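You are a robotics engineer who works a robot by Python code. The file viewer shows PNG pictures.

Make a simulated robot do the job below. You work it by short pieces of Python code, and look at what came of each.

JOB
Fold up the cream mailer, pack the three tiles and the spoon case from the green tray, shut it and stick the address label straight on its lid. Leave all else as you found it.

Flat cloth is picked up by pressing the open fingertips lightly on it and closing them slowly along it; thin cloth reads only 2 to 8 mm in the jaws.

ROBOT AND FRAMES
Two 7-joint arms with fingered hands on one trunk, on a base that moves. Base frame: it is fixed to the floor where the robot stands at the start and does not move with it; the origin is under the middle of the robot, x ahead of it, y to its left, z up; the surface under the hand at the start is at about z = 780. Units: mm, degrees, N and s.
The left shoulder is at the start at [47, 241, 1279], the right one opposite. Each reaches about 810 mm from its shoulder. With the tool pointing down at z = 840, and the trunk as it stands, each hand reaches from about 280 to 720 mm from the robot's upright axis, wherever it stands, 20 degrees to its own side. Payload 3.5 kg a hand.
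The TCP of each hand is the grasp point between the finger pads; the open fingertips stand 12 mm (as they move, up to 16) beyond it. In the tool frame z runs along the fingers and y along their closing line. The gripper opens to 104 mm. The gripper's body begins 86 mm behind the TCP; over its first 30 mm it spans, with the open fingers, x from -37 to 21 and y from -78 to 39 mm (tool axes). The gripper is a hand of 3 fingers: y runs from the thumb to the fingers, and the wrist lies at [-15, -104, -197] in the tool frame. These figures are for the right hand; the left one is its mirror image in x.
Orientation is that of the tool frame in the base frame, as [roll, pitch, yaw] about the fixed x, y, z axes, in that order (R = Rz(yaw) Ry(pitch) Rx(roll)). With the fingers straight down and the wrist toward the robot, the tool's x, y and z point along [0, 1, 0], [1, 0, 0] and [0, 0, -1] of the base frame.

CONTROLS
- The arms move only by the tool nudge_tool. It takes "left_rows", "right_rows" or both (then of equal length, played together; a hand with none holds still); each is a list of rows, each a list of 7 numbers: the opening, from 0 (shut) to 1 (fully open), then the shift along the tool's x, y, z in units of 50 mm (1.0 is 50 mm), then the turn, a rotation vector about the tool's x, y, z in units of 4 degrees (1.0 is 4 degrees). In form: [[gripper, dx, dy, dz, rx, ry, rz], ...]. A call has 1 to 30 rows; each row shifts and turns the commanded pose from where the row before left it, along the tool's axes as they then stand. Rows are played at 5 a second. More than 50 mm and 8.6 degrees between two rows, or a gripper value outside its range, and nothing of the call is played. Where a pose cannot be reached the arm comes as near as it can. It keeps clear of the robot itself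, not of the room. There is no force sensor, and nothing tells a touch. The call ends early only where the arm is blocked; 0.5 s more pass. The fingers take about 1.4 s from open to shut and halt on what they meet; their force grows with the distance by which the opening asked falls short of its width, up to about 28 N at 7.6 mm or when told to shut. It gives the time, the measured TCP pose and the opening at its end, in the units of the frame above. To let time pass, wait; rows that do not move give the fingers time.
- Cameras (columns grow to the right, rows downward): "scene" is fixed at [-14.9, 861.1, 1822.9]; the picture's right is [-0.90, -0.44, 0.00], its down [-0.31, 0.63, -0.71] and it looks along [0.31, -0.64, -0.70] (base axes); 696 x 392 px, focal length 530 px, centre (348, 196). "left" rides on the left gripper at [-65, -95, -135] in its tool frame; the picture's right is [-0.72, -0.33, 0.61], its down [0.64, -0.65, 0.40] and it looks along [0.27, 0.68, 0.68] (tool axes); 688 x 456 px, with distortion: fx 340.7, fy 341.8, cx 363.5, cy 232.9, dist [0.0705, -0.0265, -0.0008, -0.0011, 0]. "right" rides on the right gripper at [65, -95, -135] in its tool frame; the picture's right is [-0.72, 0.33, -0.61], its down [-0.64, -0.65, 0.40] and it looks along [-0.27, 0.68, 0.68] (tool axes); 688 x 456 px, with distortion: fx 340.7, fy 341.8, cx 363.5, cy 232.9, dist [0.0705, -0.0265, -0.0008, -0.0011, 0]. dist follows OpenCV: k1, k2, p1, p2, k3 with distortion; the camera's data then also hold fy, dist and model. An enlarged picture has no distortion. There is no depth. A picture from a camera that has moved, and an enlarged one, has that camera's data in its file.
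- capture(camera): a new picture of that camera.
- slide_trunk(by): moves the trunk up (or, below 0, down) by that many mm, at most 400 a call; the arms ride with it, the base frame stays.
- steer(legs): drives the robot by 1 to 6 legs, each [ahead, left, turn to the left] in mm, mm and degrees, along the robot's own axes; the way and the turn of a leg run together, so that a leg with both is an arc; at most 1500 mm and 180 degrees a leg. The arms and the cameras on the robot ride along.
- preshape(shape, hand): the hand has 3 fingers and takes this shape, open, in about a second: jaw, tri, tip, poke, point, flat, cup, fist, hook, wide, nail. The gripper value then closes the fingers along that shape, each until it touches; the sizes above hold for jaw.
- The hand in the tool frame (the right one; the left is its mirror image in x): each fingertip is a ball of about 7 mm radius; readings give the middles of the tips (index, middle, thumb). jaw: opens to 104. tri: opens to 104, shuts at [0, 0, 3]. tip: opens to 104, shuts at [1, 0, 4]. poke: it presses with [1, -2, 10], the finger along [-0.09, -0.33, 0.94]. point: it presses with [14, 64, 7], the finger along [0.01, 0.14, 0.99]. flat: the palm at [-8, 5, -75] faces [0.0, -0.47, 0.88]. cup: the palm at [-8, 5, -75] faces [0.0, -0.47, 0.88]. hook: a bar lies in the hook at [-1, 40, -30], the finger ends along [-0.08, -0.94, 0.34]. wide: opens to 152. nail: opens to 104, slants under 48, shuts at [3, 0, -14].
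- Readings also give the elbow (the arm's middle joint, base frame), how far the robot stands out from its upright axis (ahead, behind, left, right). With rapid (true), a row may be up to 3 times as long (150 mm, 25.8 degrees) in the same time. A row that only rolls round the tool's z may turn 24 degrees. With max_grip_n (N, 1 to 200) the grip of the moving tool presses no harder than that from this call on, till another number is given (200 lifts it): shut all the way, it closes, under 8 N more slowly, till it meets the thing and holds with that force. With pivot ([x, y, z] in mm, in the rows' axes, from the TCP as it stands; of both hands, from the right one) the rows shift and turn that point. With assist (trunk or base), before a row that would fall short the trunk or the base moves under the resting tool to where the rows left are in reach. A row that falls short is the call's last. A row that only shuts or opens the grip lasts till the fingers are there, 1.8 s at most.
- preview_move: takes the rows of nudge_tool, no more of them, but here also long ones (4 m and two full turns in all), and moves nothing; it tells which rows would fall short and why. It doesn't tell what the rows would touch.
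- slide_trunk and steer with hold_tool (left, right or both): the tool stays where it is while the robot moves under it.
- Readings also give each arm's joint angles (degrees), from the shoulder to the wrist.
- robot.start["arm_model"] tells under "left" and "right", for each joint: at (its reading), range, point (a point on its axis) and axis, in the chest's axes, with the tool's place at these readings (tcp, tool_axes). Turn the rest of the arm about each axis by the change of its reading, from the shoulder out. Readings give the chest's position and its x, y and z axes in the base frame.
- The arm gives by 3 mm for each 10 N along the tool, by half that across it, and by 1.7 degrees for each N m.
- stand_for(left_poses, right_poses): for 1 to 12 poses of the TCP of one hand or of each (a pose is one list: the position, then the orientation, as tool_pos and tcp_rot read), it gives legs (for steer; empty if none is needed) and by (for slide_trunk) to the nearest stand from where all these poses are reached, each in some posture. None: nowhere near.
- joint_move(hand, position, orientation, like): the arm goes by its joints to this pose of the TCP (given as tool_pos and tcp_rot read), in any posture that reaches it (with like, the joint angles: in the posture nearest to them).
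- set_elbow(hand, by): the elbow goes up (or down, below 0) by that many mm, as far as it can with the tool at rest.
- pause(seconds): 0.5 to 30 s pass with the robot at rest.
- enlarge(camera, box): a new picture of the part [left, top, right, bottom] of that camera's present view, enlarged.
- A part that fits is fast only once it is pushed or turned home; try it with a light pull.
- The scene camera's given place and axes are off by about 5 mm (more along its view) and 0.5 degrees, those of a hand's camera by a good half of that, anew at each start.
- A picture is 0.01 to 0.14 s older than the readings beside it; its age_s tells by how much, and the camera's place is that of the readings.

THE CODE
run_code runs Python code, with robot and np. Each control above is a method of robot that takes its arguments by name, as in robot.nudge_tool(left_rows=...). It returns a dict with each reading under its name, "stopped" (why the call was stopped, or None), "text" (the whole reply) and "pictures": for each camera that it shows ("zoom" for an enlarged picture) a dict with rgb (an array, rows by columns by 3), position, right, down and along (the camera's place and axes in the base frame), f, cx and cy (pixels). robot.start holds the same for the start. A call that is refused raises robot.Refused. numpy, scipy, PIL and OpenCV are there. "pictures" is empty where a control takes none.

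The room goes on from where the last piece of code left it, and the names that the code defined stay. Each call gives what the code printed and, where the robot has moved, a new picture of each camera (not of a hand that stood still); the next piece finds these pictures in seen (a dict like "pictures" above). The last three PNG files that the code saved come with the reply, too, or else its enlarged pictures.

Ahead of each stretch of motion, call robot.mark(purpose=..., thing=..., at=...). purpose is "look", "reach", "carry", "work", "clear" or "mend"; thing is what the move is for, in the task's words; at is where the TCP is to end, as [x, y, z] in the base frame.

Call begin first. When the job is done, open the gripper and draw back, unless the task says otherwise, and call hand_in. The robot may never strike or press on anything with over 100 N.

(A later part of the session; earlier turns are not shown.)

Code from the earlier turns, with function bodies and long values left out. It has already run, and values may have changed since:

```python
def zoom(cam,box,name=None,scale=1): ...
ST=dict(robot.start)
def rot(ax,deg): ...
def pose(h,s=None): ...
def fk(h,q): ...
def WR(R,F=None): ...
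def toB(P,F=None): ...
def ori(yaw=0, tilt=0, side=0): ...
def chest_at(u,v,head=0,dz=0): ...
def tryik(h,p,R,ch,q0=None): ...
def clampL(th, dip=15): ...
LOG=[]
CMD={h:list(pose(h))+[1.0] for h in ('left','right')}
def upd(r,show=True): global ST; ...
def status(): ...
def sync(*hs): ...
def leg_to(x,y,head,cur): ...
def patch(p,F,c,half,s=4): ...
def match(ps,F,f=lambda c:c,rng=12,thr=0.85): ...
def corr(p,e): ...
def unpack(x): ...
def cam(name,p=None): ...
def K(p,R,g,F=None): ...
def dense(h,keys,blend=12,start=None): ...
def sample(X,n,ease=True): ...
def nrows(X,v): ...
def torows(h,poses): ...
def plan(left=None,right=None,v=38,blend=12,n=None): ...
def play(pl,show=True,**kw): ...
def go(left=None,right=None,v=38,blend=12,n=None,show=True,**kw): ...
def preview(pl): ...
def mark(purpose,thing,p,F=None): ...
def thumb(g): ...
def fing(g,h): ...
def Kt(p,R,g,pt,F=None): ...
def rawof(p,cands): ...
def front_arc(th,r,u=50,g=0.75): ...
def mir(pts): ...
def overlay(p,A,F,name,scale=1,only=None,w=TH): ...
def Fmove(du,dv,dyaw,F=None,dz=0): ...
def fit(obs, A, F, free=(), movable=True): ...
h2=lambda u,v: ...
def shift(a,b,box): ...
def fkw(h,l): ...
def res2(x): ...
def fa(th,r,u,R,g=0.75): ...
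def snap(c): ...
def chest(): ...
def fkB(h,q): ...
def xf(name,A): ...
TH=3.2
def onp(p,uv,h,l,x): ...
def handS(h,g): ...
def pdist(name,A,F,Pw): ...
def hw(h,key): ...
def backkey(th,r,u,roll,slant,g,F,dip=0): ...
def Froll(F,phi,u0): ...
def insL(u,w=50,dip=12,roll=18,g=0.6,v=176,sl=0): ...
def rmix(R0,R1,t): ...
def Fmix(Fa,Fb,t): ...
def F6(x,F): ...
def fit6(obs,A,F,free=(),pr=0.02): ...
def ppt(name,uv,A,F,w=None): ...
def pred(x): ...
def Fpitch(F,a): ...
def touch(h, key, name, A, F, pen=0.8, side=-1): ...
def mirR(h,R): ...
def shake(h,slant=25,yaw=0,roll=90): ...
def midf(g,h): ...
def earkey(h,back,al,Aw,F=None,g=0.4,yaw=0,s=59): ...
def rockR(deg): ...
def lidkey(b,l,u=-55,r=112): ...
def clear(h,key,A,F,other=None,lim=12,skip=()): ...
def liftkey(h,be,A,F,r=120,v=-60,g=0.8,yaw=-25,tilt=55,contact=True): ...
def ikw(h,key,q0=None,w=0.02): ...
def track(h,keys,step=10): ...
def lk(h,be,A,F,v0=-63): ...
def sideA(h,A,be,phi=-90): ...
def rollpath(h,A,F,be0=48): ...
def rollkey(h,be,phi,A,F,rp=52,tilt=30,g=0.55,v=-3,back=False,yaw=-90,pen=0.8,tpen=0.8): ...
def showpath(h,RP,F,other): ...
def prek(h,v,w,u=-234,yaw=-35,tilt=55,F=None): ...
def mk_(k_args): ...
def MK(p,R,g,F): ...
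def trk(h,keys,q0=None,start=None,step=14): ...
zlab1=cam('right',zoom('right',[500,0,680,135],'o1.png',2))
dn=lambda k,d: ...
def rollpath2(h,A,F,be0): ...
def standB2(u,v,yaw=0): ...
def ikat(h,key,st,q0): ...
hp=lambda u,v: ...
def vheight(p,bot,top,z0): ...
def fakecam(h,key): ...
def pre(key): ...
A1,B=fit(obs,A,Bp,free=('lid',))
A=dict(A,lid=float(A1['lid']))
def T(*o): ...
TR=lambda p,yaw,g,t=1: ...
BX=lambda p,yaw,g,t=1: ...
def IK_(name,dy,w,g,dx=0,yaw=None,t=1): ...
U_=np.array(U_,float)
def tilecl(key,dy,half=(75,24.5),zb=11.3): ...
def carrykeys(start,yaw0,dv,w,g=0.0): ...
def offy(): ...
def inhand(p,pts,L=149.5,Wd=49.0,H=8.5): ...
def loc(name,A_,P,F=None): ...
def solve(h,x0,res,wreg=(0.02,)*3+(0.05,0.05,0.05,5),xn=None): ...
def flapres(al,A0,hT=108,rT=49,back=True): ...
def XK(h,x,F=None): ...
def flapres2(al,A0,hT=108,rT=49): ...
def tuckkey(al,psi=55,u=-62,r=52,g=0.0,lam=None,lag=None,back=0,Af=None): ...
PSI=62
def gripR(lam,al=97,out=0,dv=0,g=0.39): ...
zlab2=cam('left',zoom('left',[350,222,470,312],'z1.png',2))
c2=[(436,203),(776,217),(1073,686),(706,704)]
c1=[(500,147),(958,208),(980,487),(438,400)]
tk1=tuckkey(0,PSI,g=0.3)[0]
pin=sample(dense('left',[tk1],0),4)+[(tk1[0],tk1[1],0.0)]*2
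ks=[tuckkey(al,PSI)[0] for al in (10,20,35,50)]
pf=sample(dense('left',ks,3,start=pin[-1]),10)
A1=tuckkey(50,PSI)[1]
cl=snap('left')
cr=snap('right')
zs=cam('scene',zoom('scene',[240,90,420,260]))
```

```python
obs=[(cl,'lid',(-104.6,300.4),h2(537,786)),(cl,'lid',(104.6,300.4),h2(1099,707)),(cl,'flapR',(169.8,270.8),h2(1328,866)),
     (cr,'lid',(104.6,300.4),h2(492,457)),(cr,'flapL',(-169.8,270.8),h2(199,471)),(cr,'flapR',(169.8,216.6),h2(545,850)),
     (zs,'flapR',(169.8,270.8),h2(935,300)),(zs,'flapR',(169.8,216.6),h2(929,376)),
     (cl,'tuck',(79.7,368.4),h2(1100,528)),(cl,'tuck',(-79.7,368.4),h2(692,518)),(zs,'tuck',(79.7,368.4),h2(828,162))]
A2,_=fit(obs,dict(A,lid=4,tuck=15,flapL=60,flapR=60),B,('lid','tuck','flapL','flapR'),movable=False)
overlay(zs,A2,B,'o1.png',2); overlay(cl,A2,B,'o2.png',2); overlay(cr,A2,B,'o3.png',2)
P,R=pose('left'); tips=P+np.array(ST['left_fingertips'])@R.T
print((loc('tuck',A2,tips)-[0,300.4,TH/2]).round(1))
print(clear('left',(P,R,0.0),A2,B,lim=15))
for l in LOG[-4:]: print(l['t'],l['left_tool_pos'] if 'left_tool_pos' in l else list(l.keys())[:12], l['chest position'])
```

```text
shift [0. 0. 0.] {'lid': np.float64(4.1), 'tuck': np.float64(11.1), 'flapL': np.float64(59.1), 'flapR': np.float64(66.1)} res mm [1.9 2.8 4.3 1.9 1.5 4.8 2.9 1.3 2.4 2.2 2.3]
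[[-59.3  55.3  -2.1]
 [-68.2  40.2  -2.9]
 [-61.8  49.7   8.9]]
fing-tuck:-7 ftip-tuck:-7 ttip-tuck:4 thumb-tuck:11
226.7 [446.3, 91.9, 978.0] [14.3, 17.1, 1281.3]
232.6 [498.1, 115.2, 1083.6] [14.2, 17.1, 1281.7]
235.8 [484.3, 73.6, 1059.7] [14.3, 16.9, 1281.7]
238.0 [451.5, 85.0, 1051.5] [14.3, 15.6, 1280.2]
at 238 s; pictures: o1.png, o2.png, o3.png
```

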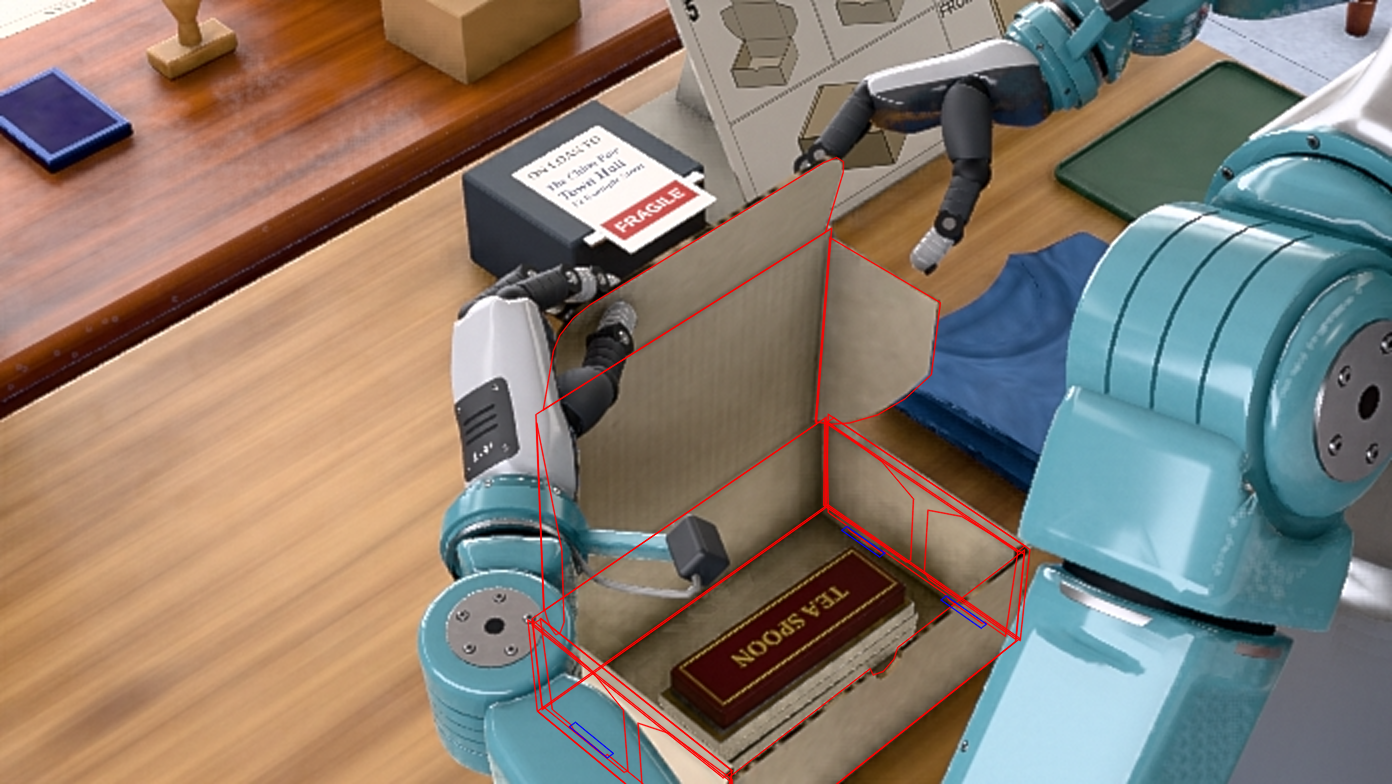

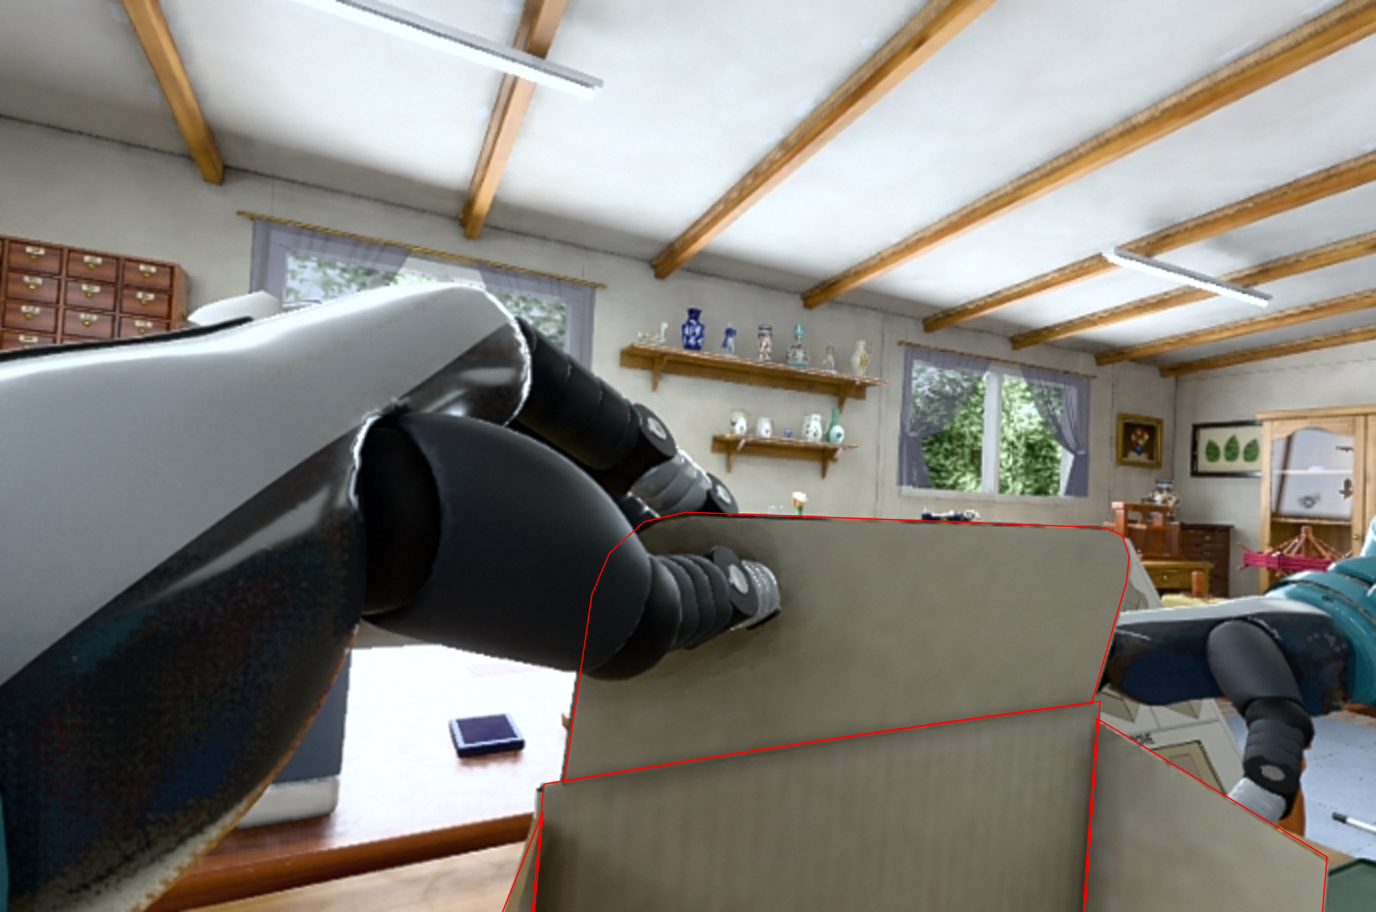

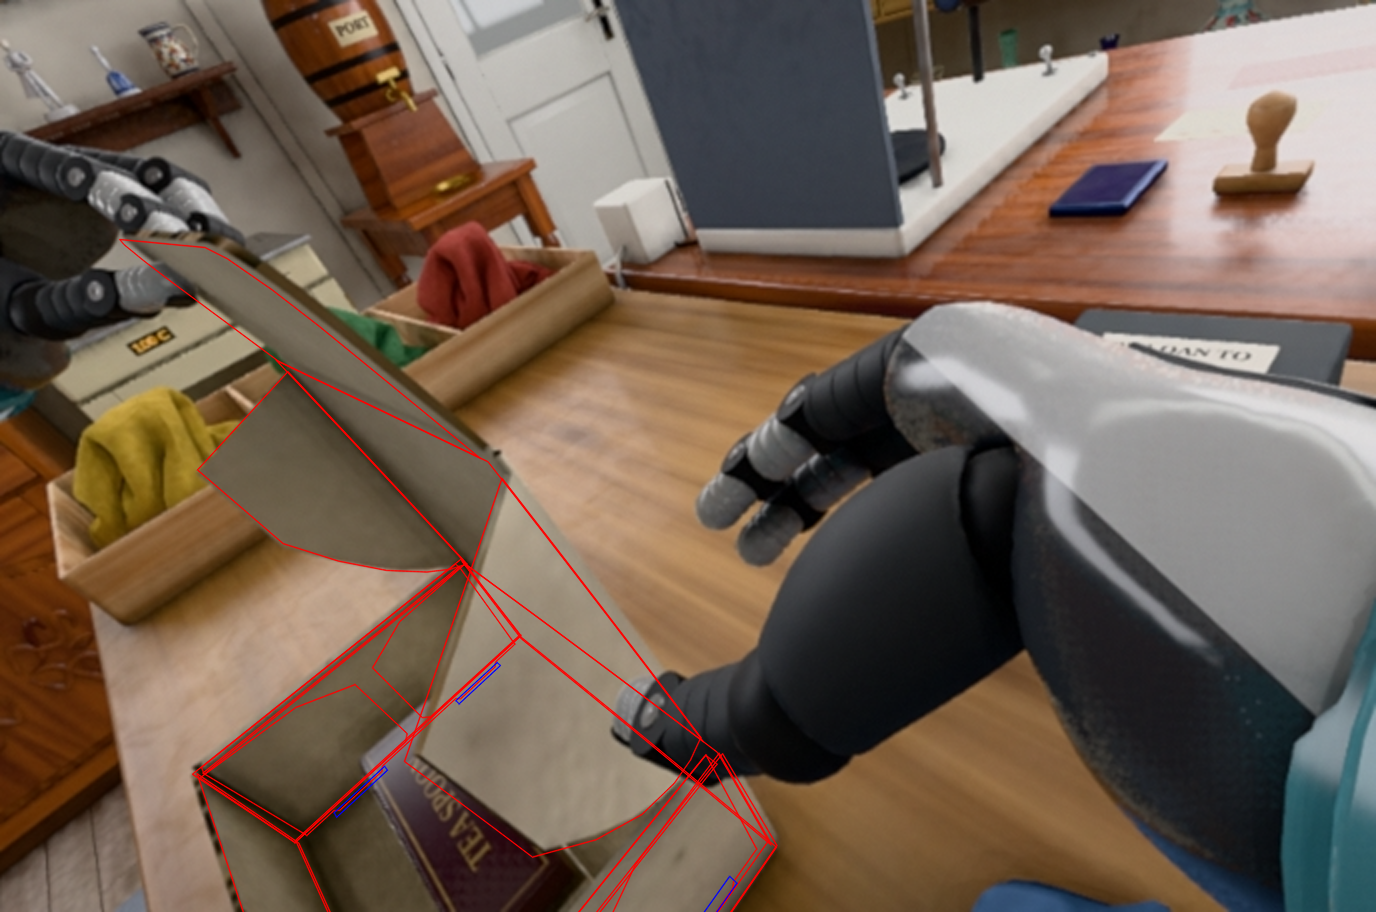

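```python
A60=dict(A,flapL=60,flapR=63)
def tkey(al,phi,lam,r=48,u=-62,psi=PSI,g=0.0,back=0,dw=0):
    A_=dict(A60,lid=lam,tuck=al); R=rot(U_,phi)@ori(0,0,-psi)
    p=toB(ppt('tuck',(u,300.4+r),A_,B,TH/2),B)+[0,0,dw]
    return K(p-R[:,2]*(3.3+back),R,g,B),A_
print('now',toB(CMD['left'][0],B).round(1),toB(pose('left')[0],B).round(1))
TK=[(11,40.5,4),(20,62,4),(33,76,2),(55,86,-1),(80,90,-4),(112,91,-7)]
for t in TK:
    k,A_=tkey(*t); print(t,toB(k[0],B).round(1),clear('left',(k[0],k[1],0.03),A_,B,lim=12))
print(trk('left',[tkey(*t)[0] for t in TK[1:]])[::2].round())
```

```text
now [-64.9  52.2 263.9] [-65.5  50.9 270.7]
(11, 40.5, 4) [-64.9  56.5 273.7] ftip-tuck:-3 ttip-tuck:0 fing-tuck:1 thumb-tuck:6
(20, 62, 4) [-64.9  48.9 270.9] ftip-tuck:-5 fing-tuck:-3 ttip-tuck:-2 thumb-tuck:5
(33, 76, 2) [-64.9  45.9 266.5] ftip-tuck:-6 fing-tuck:-4 ttip-tuck:-2 thumb-tuck:5
(55, 86, -1) [-64.9  42.1 255.4] ftip-tuck:-4 fing-tuck:-1 ttip-tuck:-1 thumb-tuck:6
(80, 90, -4) [-64.9  41.7 238.5] ftip-tuck:-2 ttip-tuck:0 fing-tuck:3 thumb-tuck:6
(112, 91, -7) [-64.9  49.  213.6] ftip-tuck:-3 ttip-tuck:0 thumb-tuck:4 fing-tuck:6 thumb-flapL:7 palm-flapL:11
[[ -12.   35.    5.  111.  133.  -37.  -54.    0.    0.]
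 [ -11.   30.    6.  109.  134.  -42.  -61.    0.    0.]
 [ -10.   26.    8.  107.  136.  -47.  -68.    0.    0.]
 [  -8.   23.    9.  104.  137.  -52.  -74.    0.    0.]
 [  -7.   20.   10.  101.  138.  -58.  -80.    0.    0.]
 [  -5.   18.   11.   97.  140.  -63.  -86.    0.    0.]
 [  -3.   16.   12.   93.  141.  -69.  -92.    0.    0.]
 [  -1.   15.   12.   89.  142.  -75.  -98.    0.    0.]
 [   2.   14.   12.   81.  143.  -83. -105.    0.    0.]
 [   6.   13.   11.   70.  142.  -89. -110.    0.    0.]]
at 238 s; pictures: none, as the robot has not moved
```

```python
ks=[tkey(20,62,4,dw=-4)[0],tkey(33,76,2,dw=-2)[0]]
pf=sample(dense('left',ks,3),8)
mark('work','tuck flap of the lid',toB(pf[-1][0],B),B)
play({'left':pf})
A1=tkey(33,76,2)[1]
cl=snap('left'); cr=snap('right'); zs=cam('scene',zoom('scene',[240,90,420,260]))
overlay(zs,A1,B,'o1.png',2); overlay(cl,A1,B,'o2.png',2); overlay(cr,A1,B,'o3.png',2)
```

```text
left B [-63.9  46.6 265.4] err [1.  0.7 0.9] rerr [-0.7 -0.1 -0.1] w 0.0 q [-4, 16, 12, 95, 140, -67, -89] tips [[-4.6, 10.2, 4.7], [11.0, 2.7, 1.9], [-3.3, -3.5, 1.8]]
right B [153.1  80.  182.5] err [-0.9  0.  -0.4] rerr [ 0.1 -0.3  0.1] w 47.3 q [52, 40, -75, 93, 112, -23, 10] tips [[6.4, 31.0, 4.5], [-11.5, 29.3, 4.9], [-0.2, -30.2, 2.9]]
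t 240.8 chest [ 140. -340.  499.]
at 241 s; pictures: scene, left, o1.png, o2.png, o3.png
```

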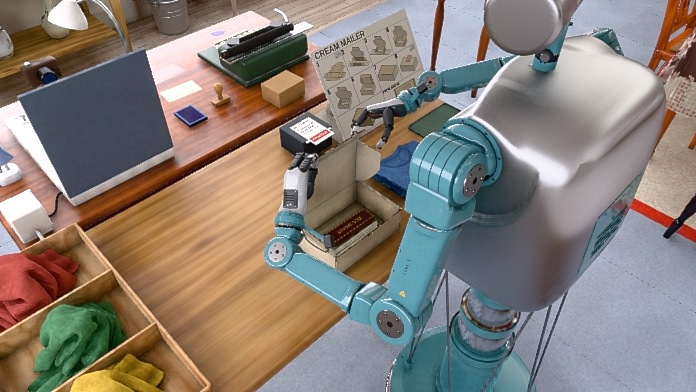

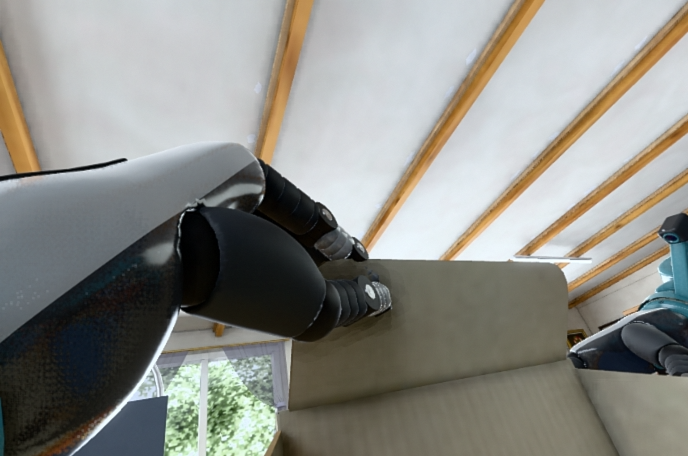

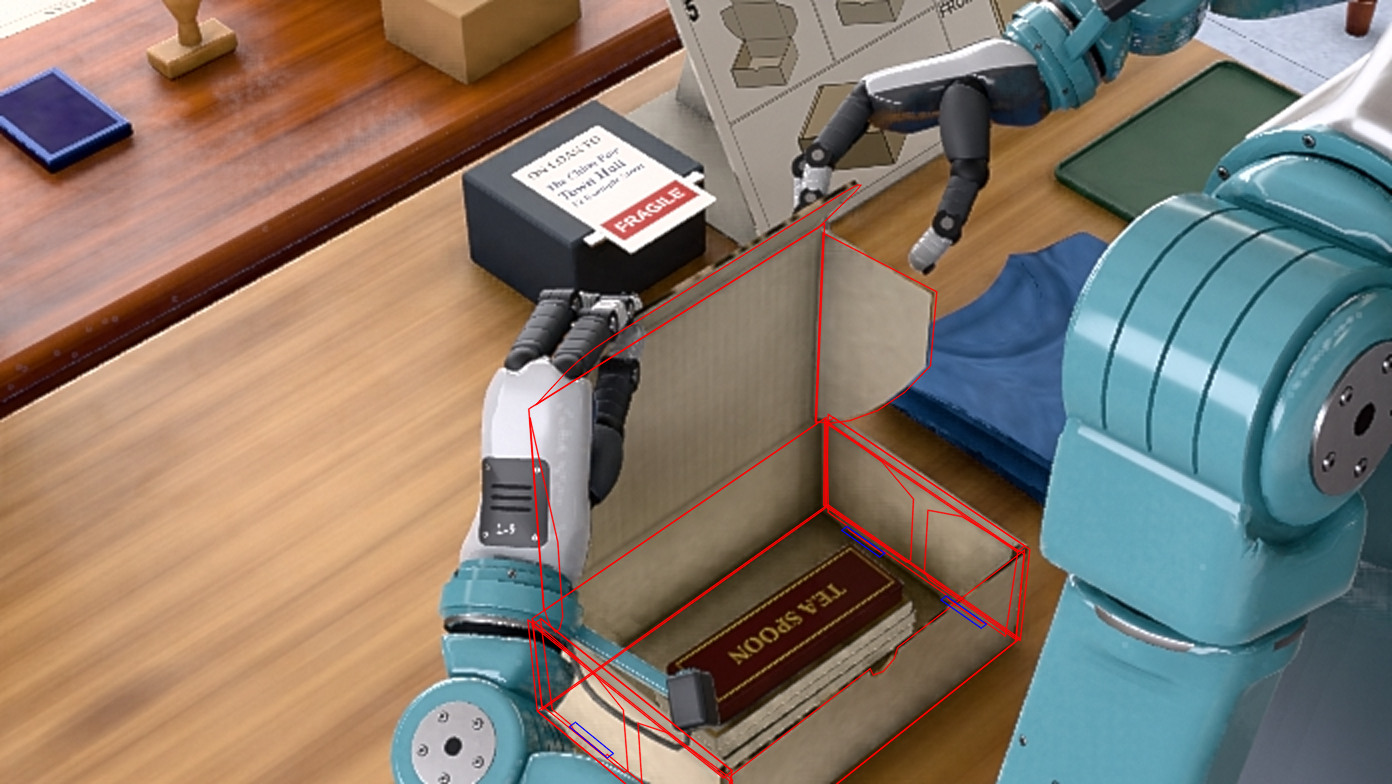

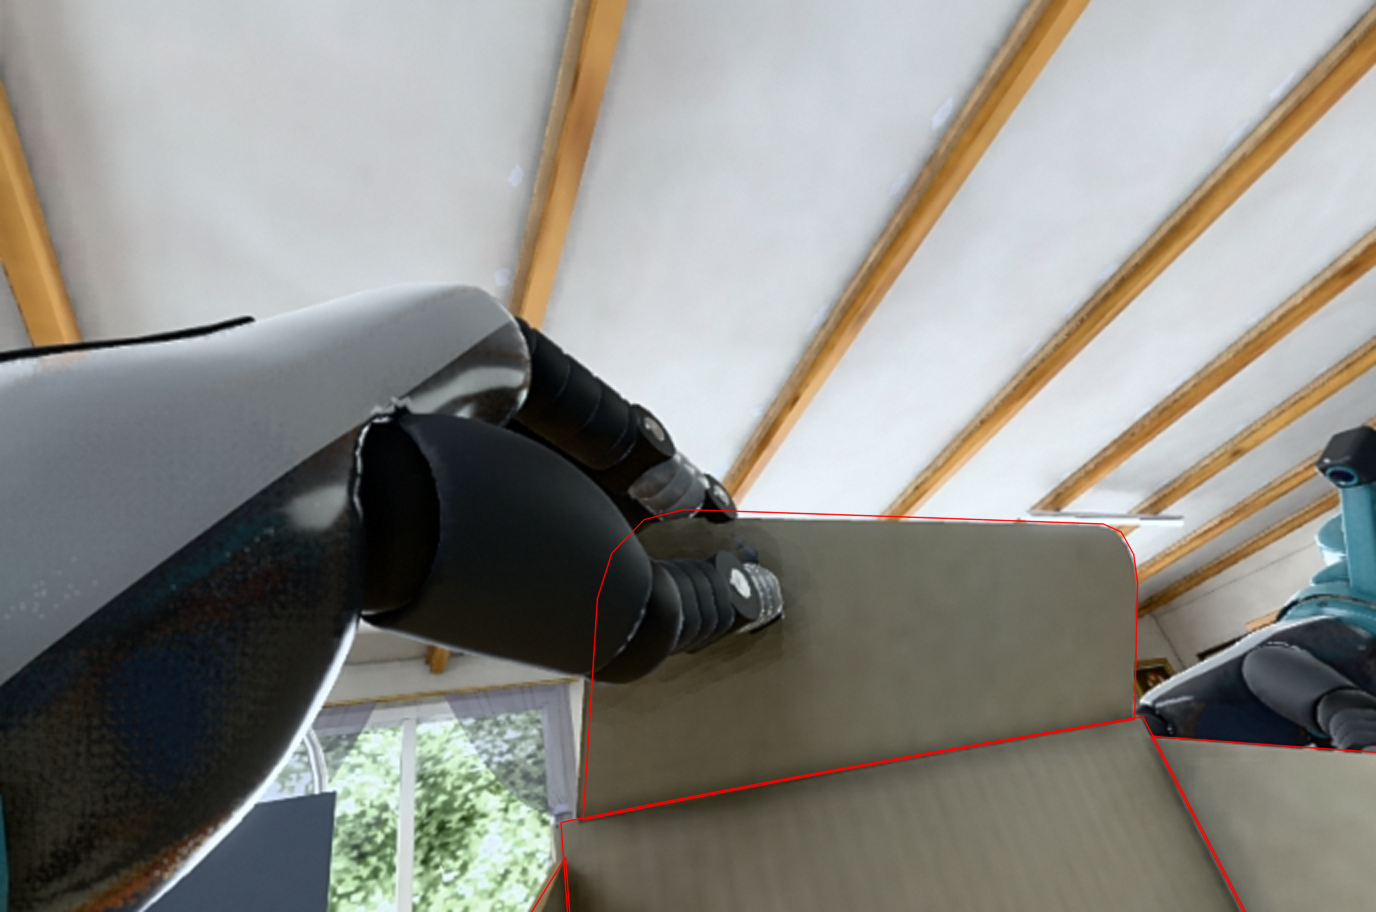

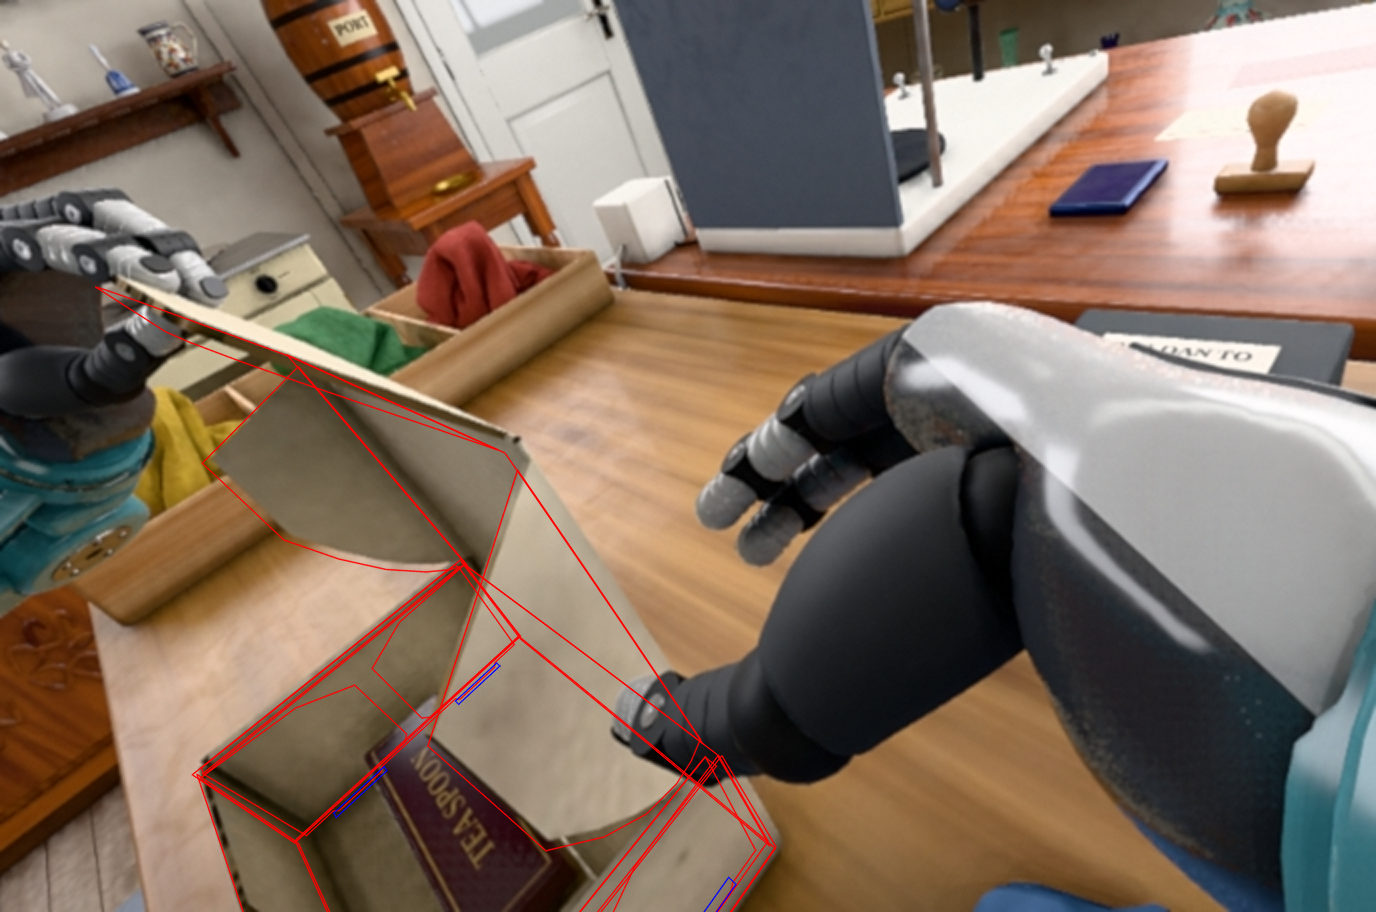

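```python
zs2=cam('scene',zoom('scene',[290,170,420,280])); zr2=cam('right',zoom('right',[60,330,260,456]))
overlay(zs2,A1,B,'o1.png',2); overlay(zr2,A1,B,'o2.png',2)
```

```text
at 241 s; pictures: o1.png, o2.png
```

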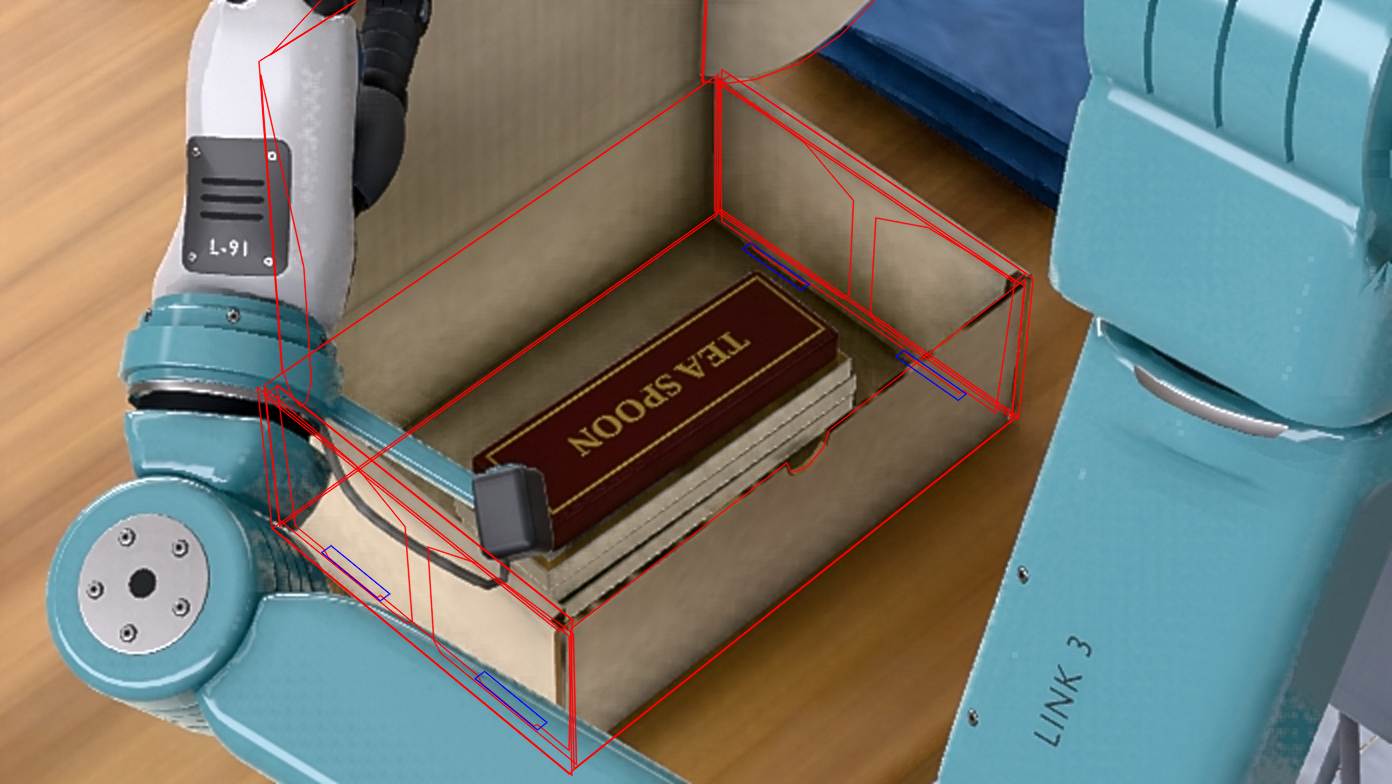

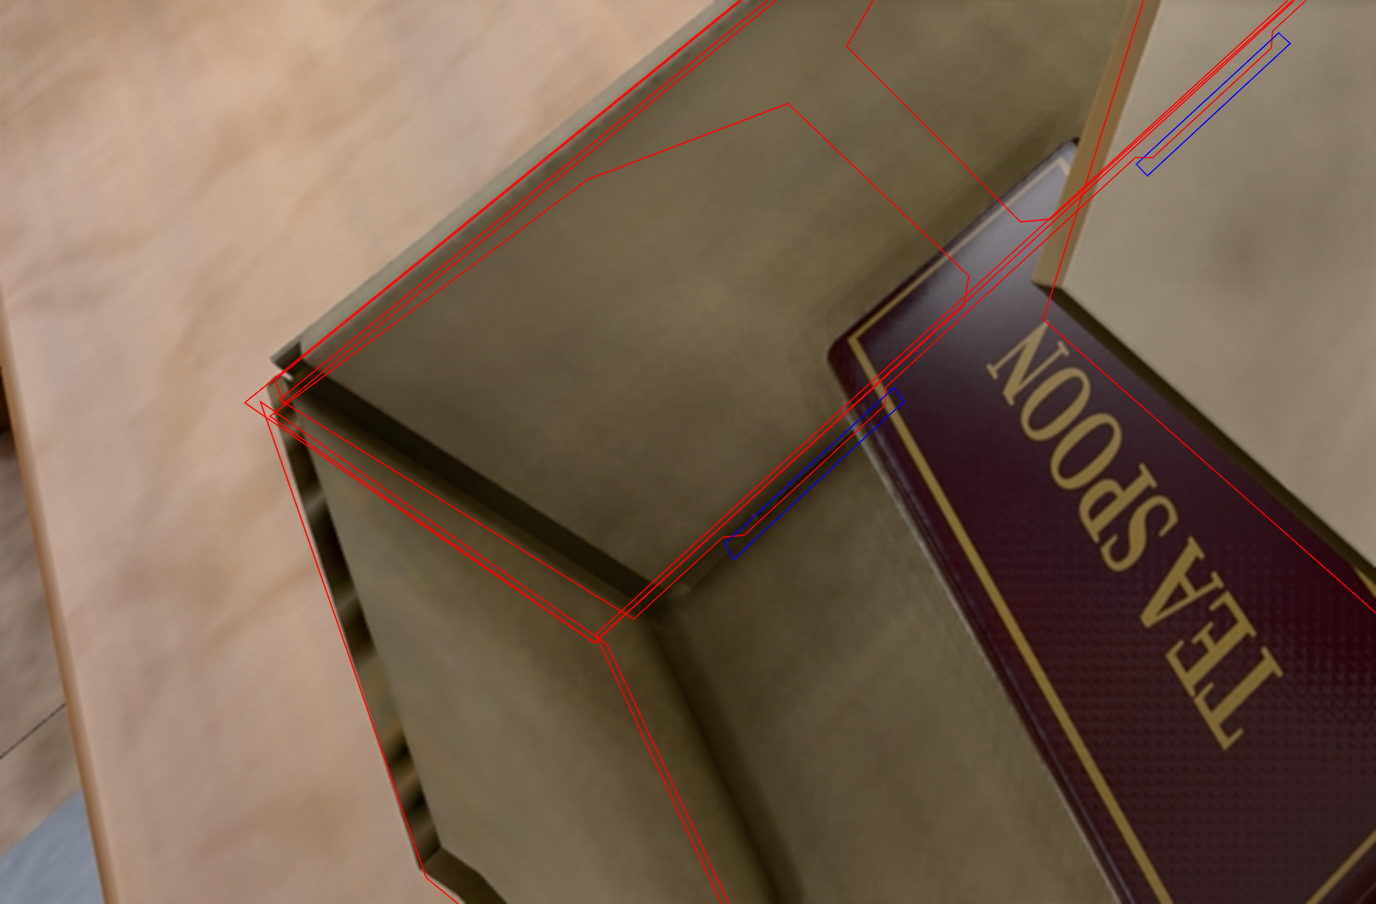

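```python
obs=[(zr2,'base',(-112.8,-76.7),h2(655,608)),(zr2,'front',(-112.8,-151.45),h2(293,392)),(zr2,'front',(-10.5,-151.45),h2(440,850)),
     (zs2,'front',(112.8,-151.45),h2(1022,277)),(zs2,'front',(-112.8,-151.45),h2(560,618)),(zs2,'front',(-10.5,-151.45),h2(783,462)),(zs2,'base',(112.8,-76.7),h2(1018,418)),
     (cl,'lid',(-104.6,300.4),h2(561,822)),(cl,'lid',(104.6,300.4),h2(1143,717)),(cl,'tuck',(79.7,368.4),h2(1100,526)),(cr,'lid',(104.6,300.4),h2(512,440)),(cr,'flapL',(-169.8,270.8),h2(208,460))]
A2,Bn=fit(obs,A1,B,('lid','tuck'))
Bold=B; B=Bn
P,R=pose('left'); tips=P+np.array(ST['left_fingertips'])@R.T
print((loc('tuck',A2,tips)-[0,300.4,TH/2]).round(1), toB(CMD['left'][0],B).round(1))
TK=[(55,85,-2),(80,90,-6),(100,91,-8),(113,91,-9)]
def tk2(*t,**kw):
    k,A_=tkey(*t,**kw); return (k[0],Bold[1]@B[1].T@k[1],k[2]),A_
ks=[tk2(*t,r=47,u=-61.5)[0] for t in TK]
for k in ks: print(toB(k[0],B).round(1))
pf=sample(dense('left',ks,3),9); preview({'left':pf})
```

```text
shift [ 1.3  2.9 -0.7] {'lid': np.float64(2.1), 'tuck': np.float64(32.1)} res mm [6.6 2.9 2.2 0.3 0.8 2.1 3.1 1.4 0.3 0.1 3.3 2.8]
[[-59.5  58.   -1.8]
 [-69.4  43.7  -4.4]
 [-62.6  49.1   8.6]] [-66.7  42.1 264.5]
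[-64.4  46.  255.4]
[-64.4  48.3 239.3]
[-64.4  51.3 224. ]
[-64.4  55.  213.8]
9 every row is in reach
left fingertips at the last pose, as now bent (base frame): [[454.0, 73.0, 1006.0], [469.0, 78.0, 998.0], [454.0, 76.0, 992.0]]
at 241 s; pictures: scene
```

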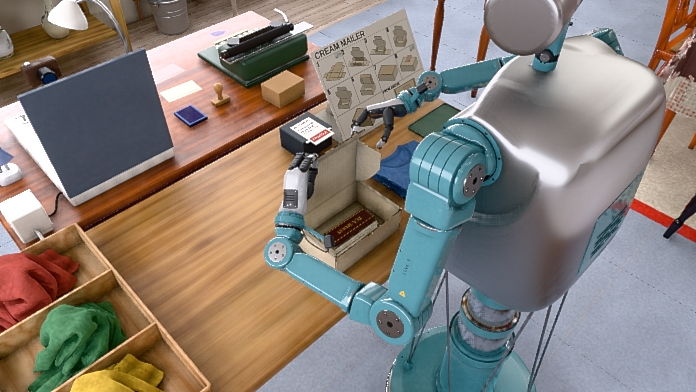

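```python
A3,B3=fit6(obs,A1,Bold,('lid','tuck'))
overlay(zs2,A3,B3,'o1.png',2); overlay(zr2,A3,B3,'o2.png',2); overlay(cr,A3,B3,'o3.png',2)
```

```text
pose [ 1.6  3.5 -0.1  0.7 -0.2 -0.8] {'lid': 1.3, 'tuck': 33.1} res [5.  2.1 3.1 0.4 1.8 1.3 3.4 0.9 2.  1.2 2.5 2.7]
at 241 s; pictures: o1.png, o2.png, o3.png
```

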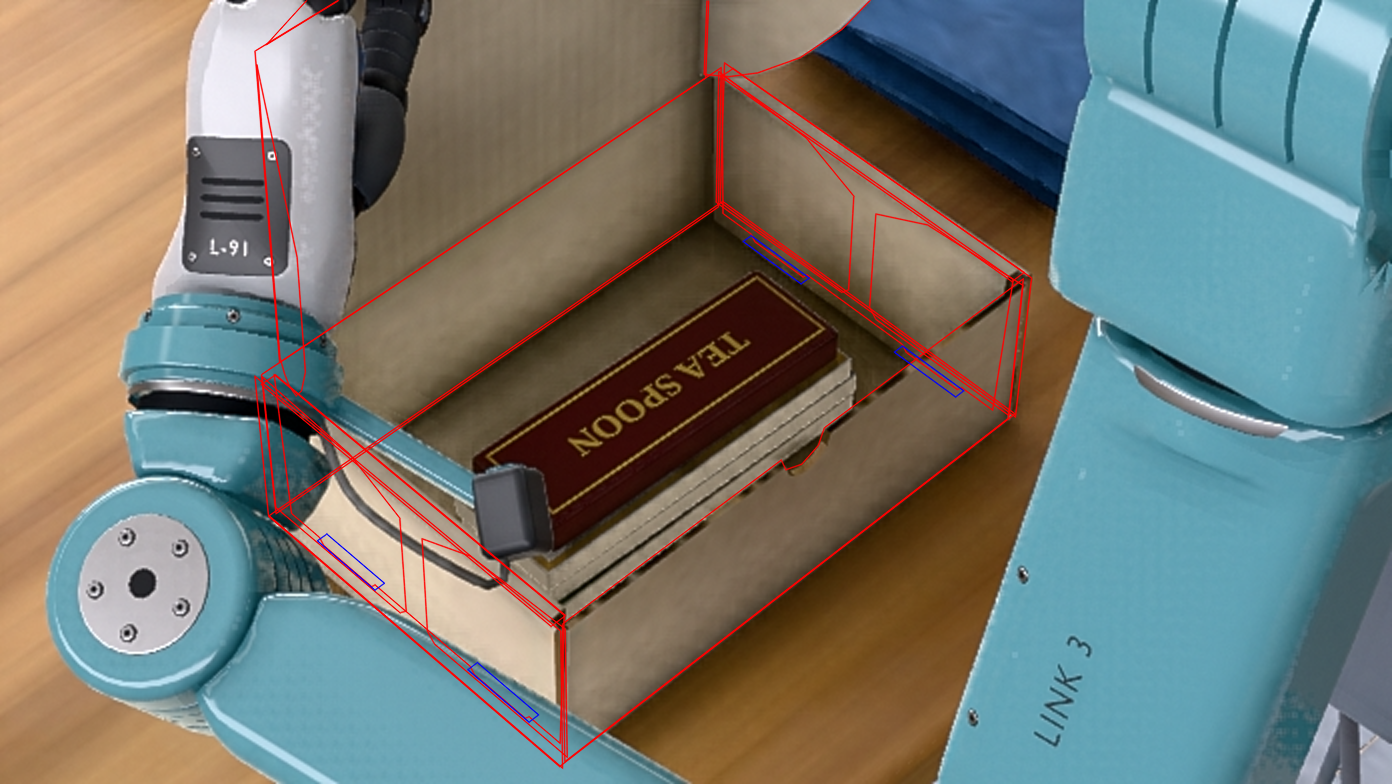

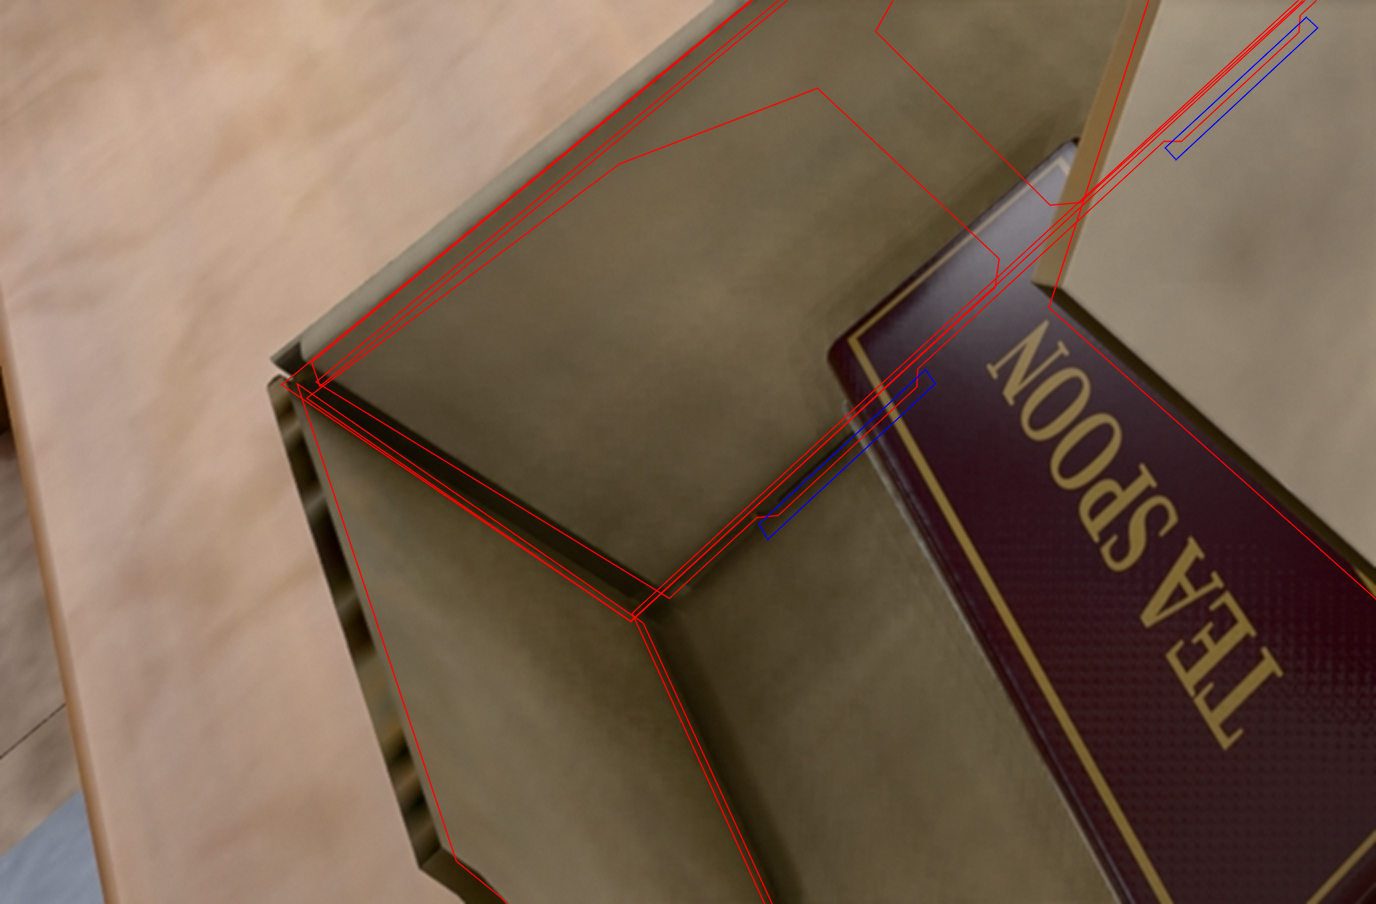

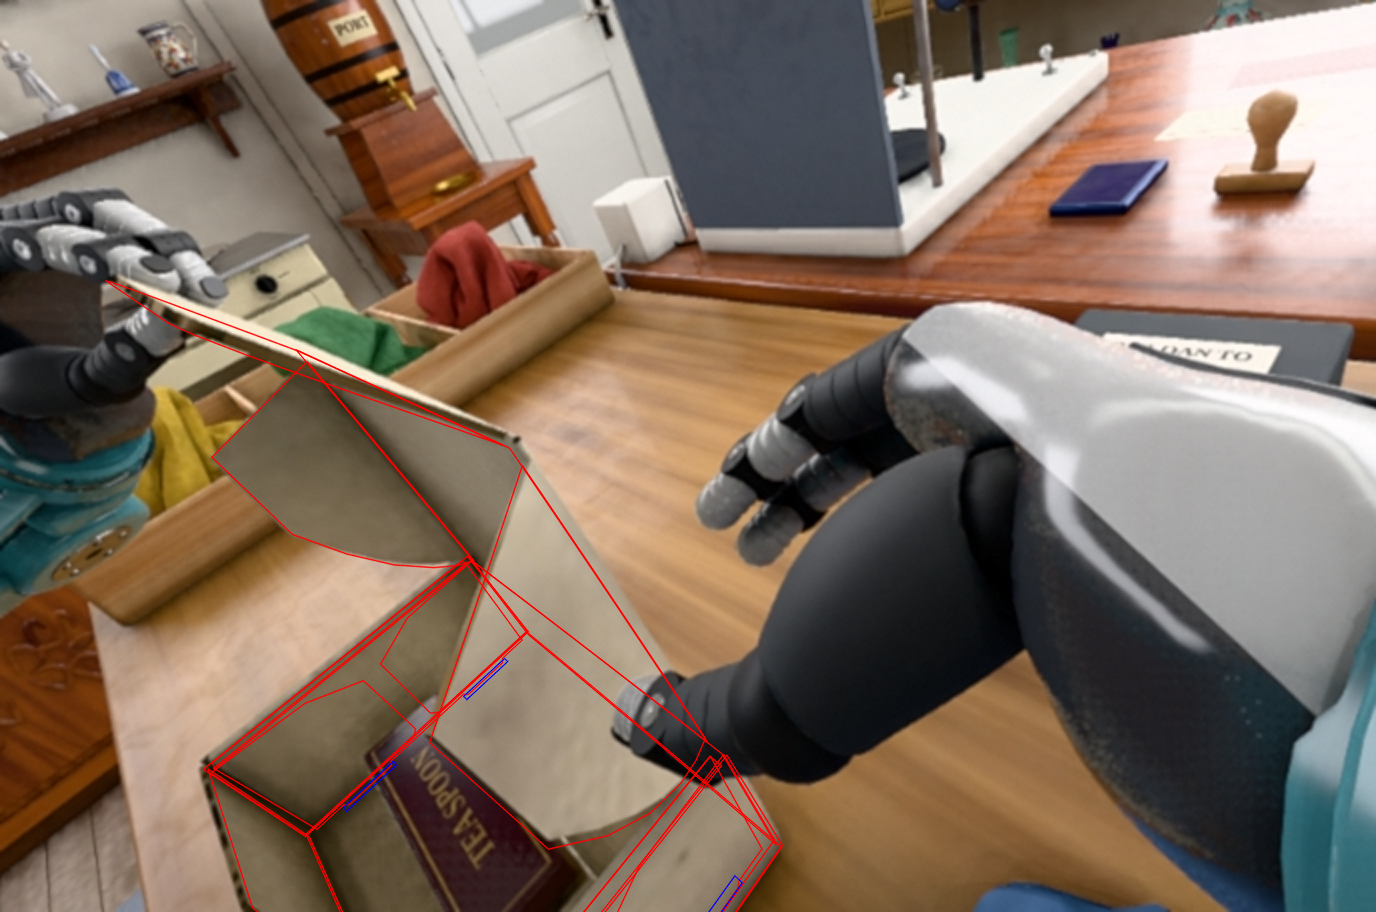

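```python
mark('work','tuck flap of the lid',toB(pf[-1][0],B),B)
play({'left':pf})
A1=tkey(113,91,-9)[1]
cl=snap('left'); cr=snap('right'); zs=cam('scene',zoom('scene',[260,110,420,280]))
overlay(zs,A1,B,'o1.png',2); overlay(cl,A1,B,'o2.png',2); overlay(cr,A1,B,'o3.png',2)
```

```text
left B [-63.4  55.  215.5] err [1.  0.1 1.7] rerr [-0.1 -0.2  0.1] w 0.0 q [8, 12, 12, 69, 140, -89, -110] tips [[-6.9, 4.6, 2.6], [10.7, 7.5, 4.5], [2.1, -5.1, 2.9]]
right B [150.9  78.8 182.6] err [-0.8 -0.2 -0.3] rerr [ 0.1 -0.4  0.1] w 47.3 q [52, 40, -75, 93, 112, -23, 10] tips [[6.4, 31.0, 4.5], [-11.5, 29.3, 4.9], [-0.2, -30.2, 2.9]]
t 243.2 chest [ 143. -342.  499.]
at 243 s; pictures: scene, left, o1.png, o2.png, o3.png
```

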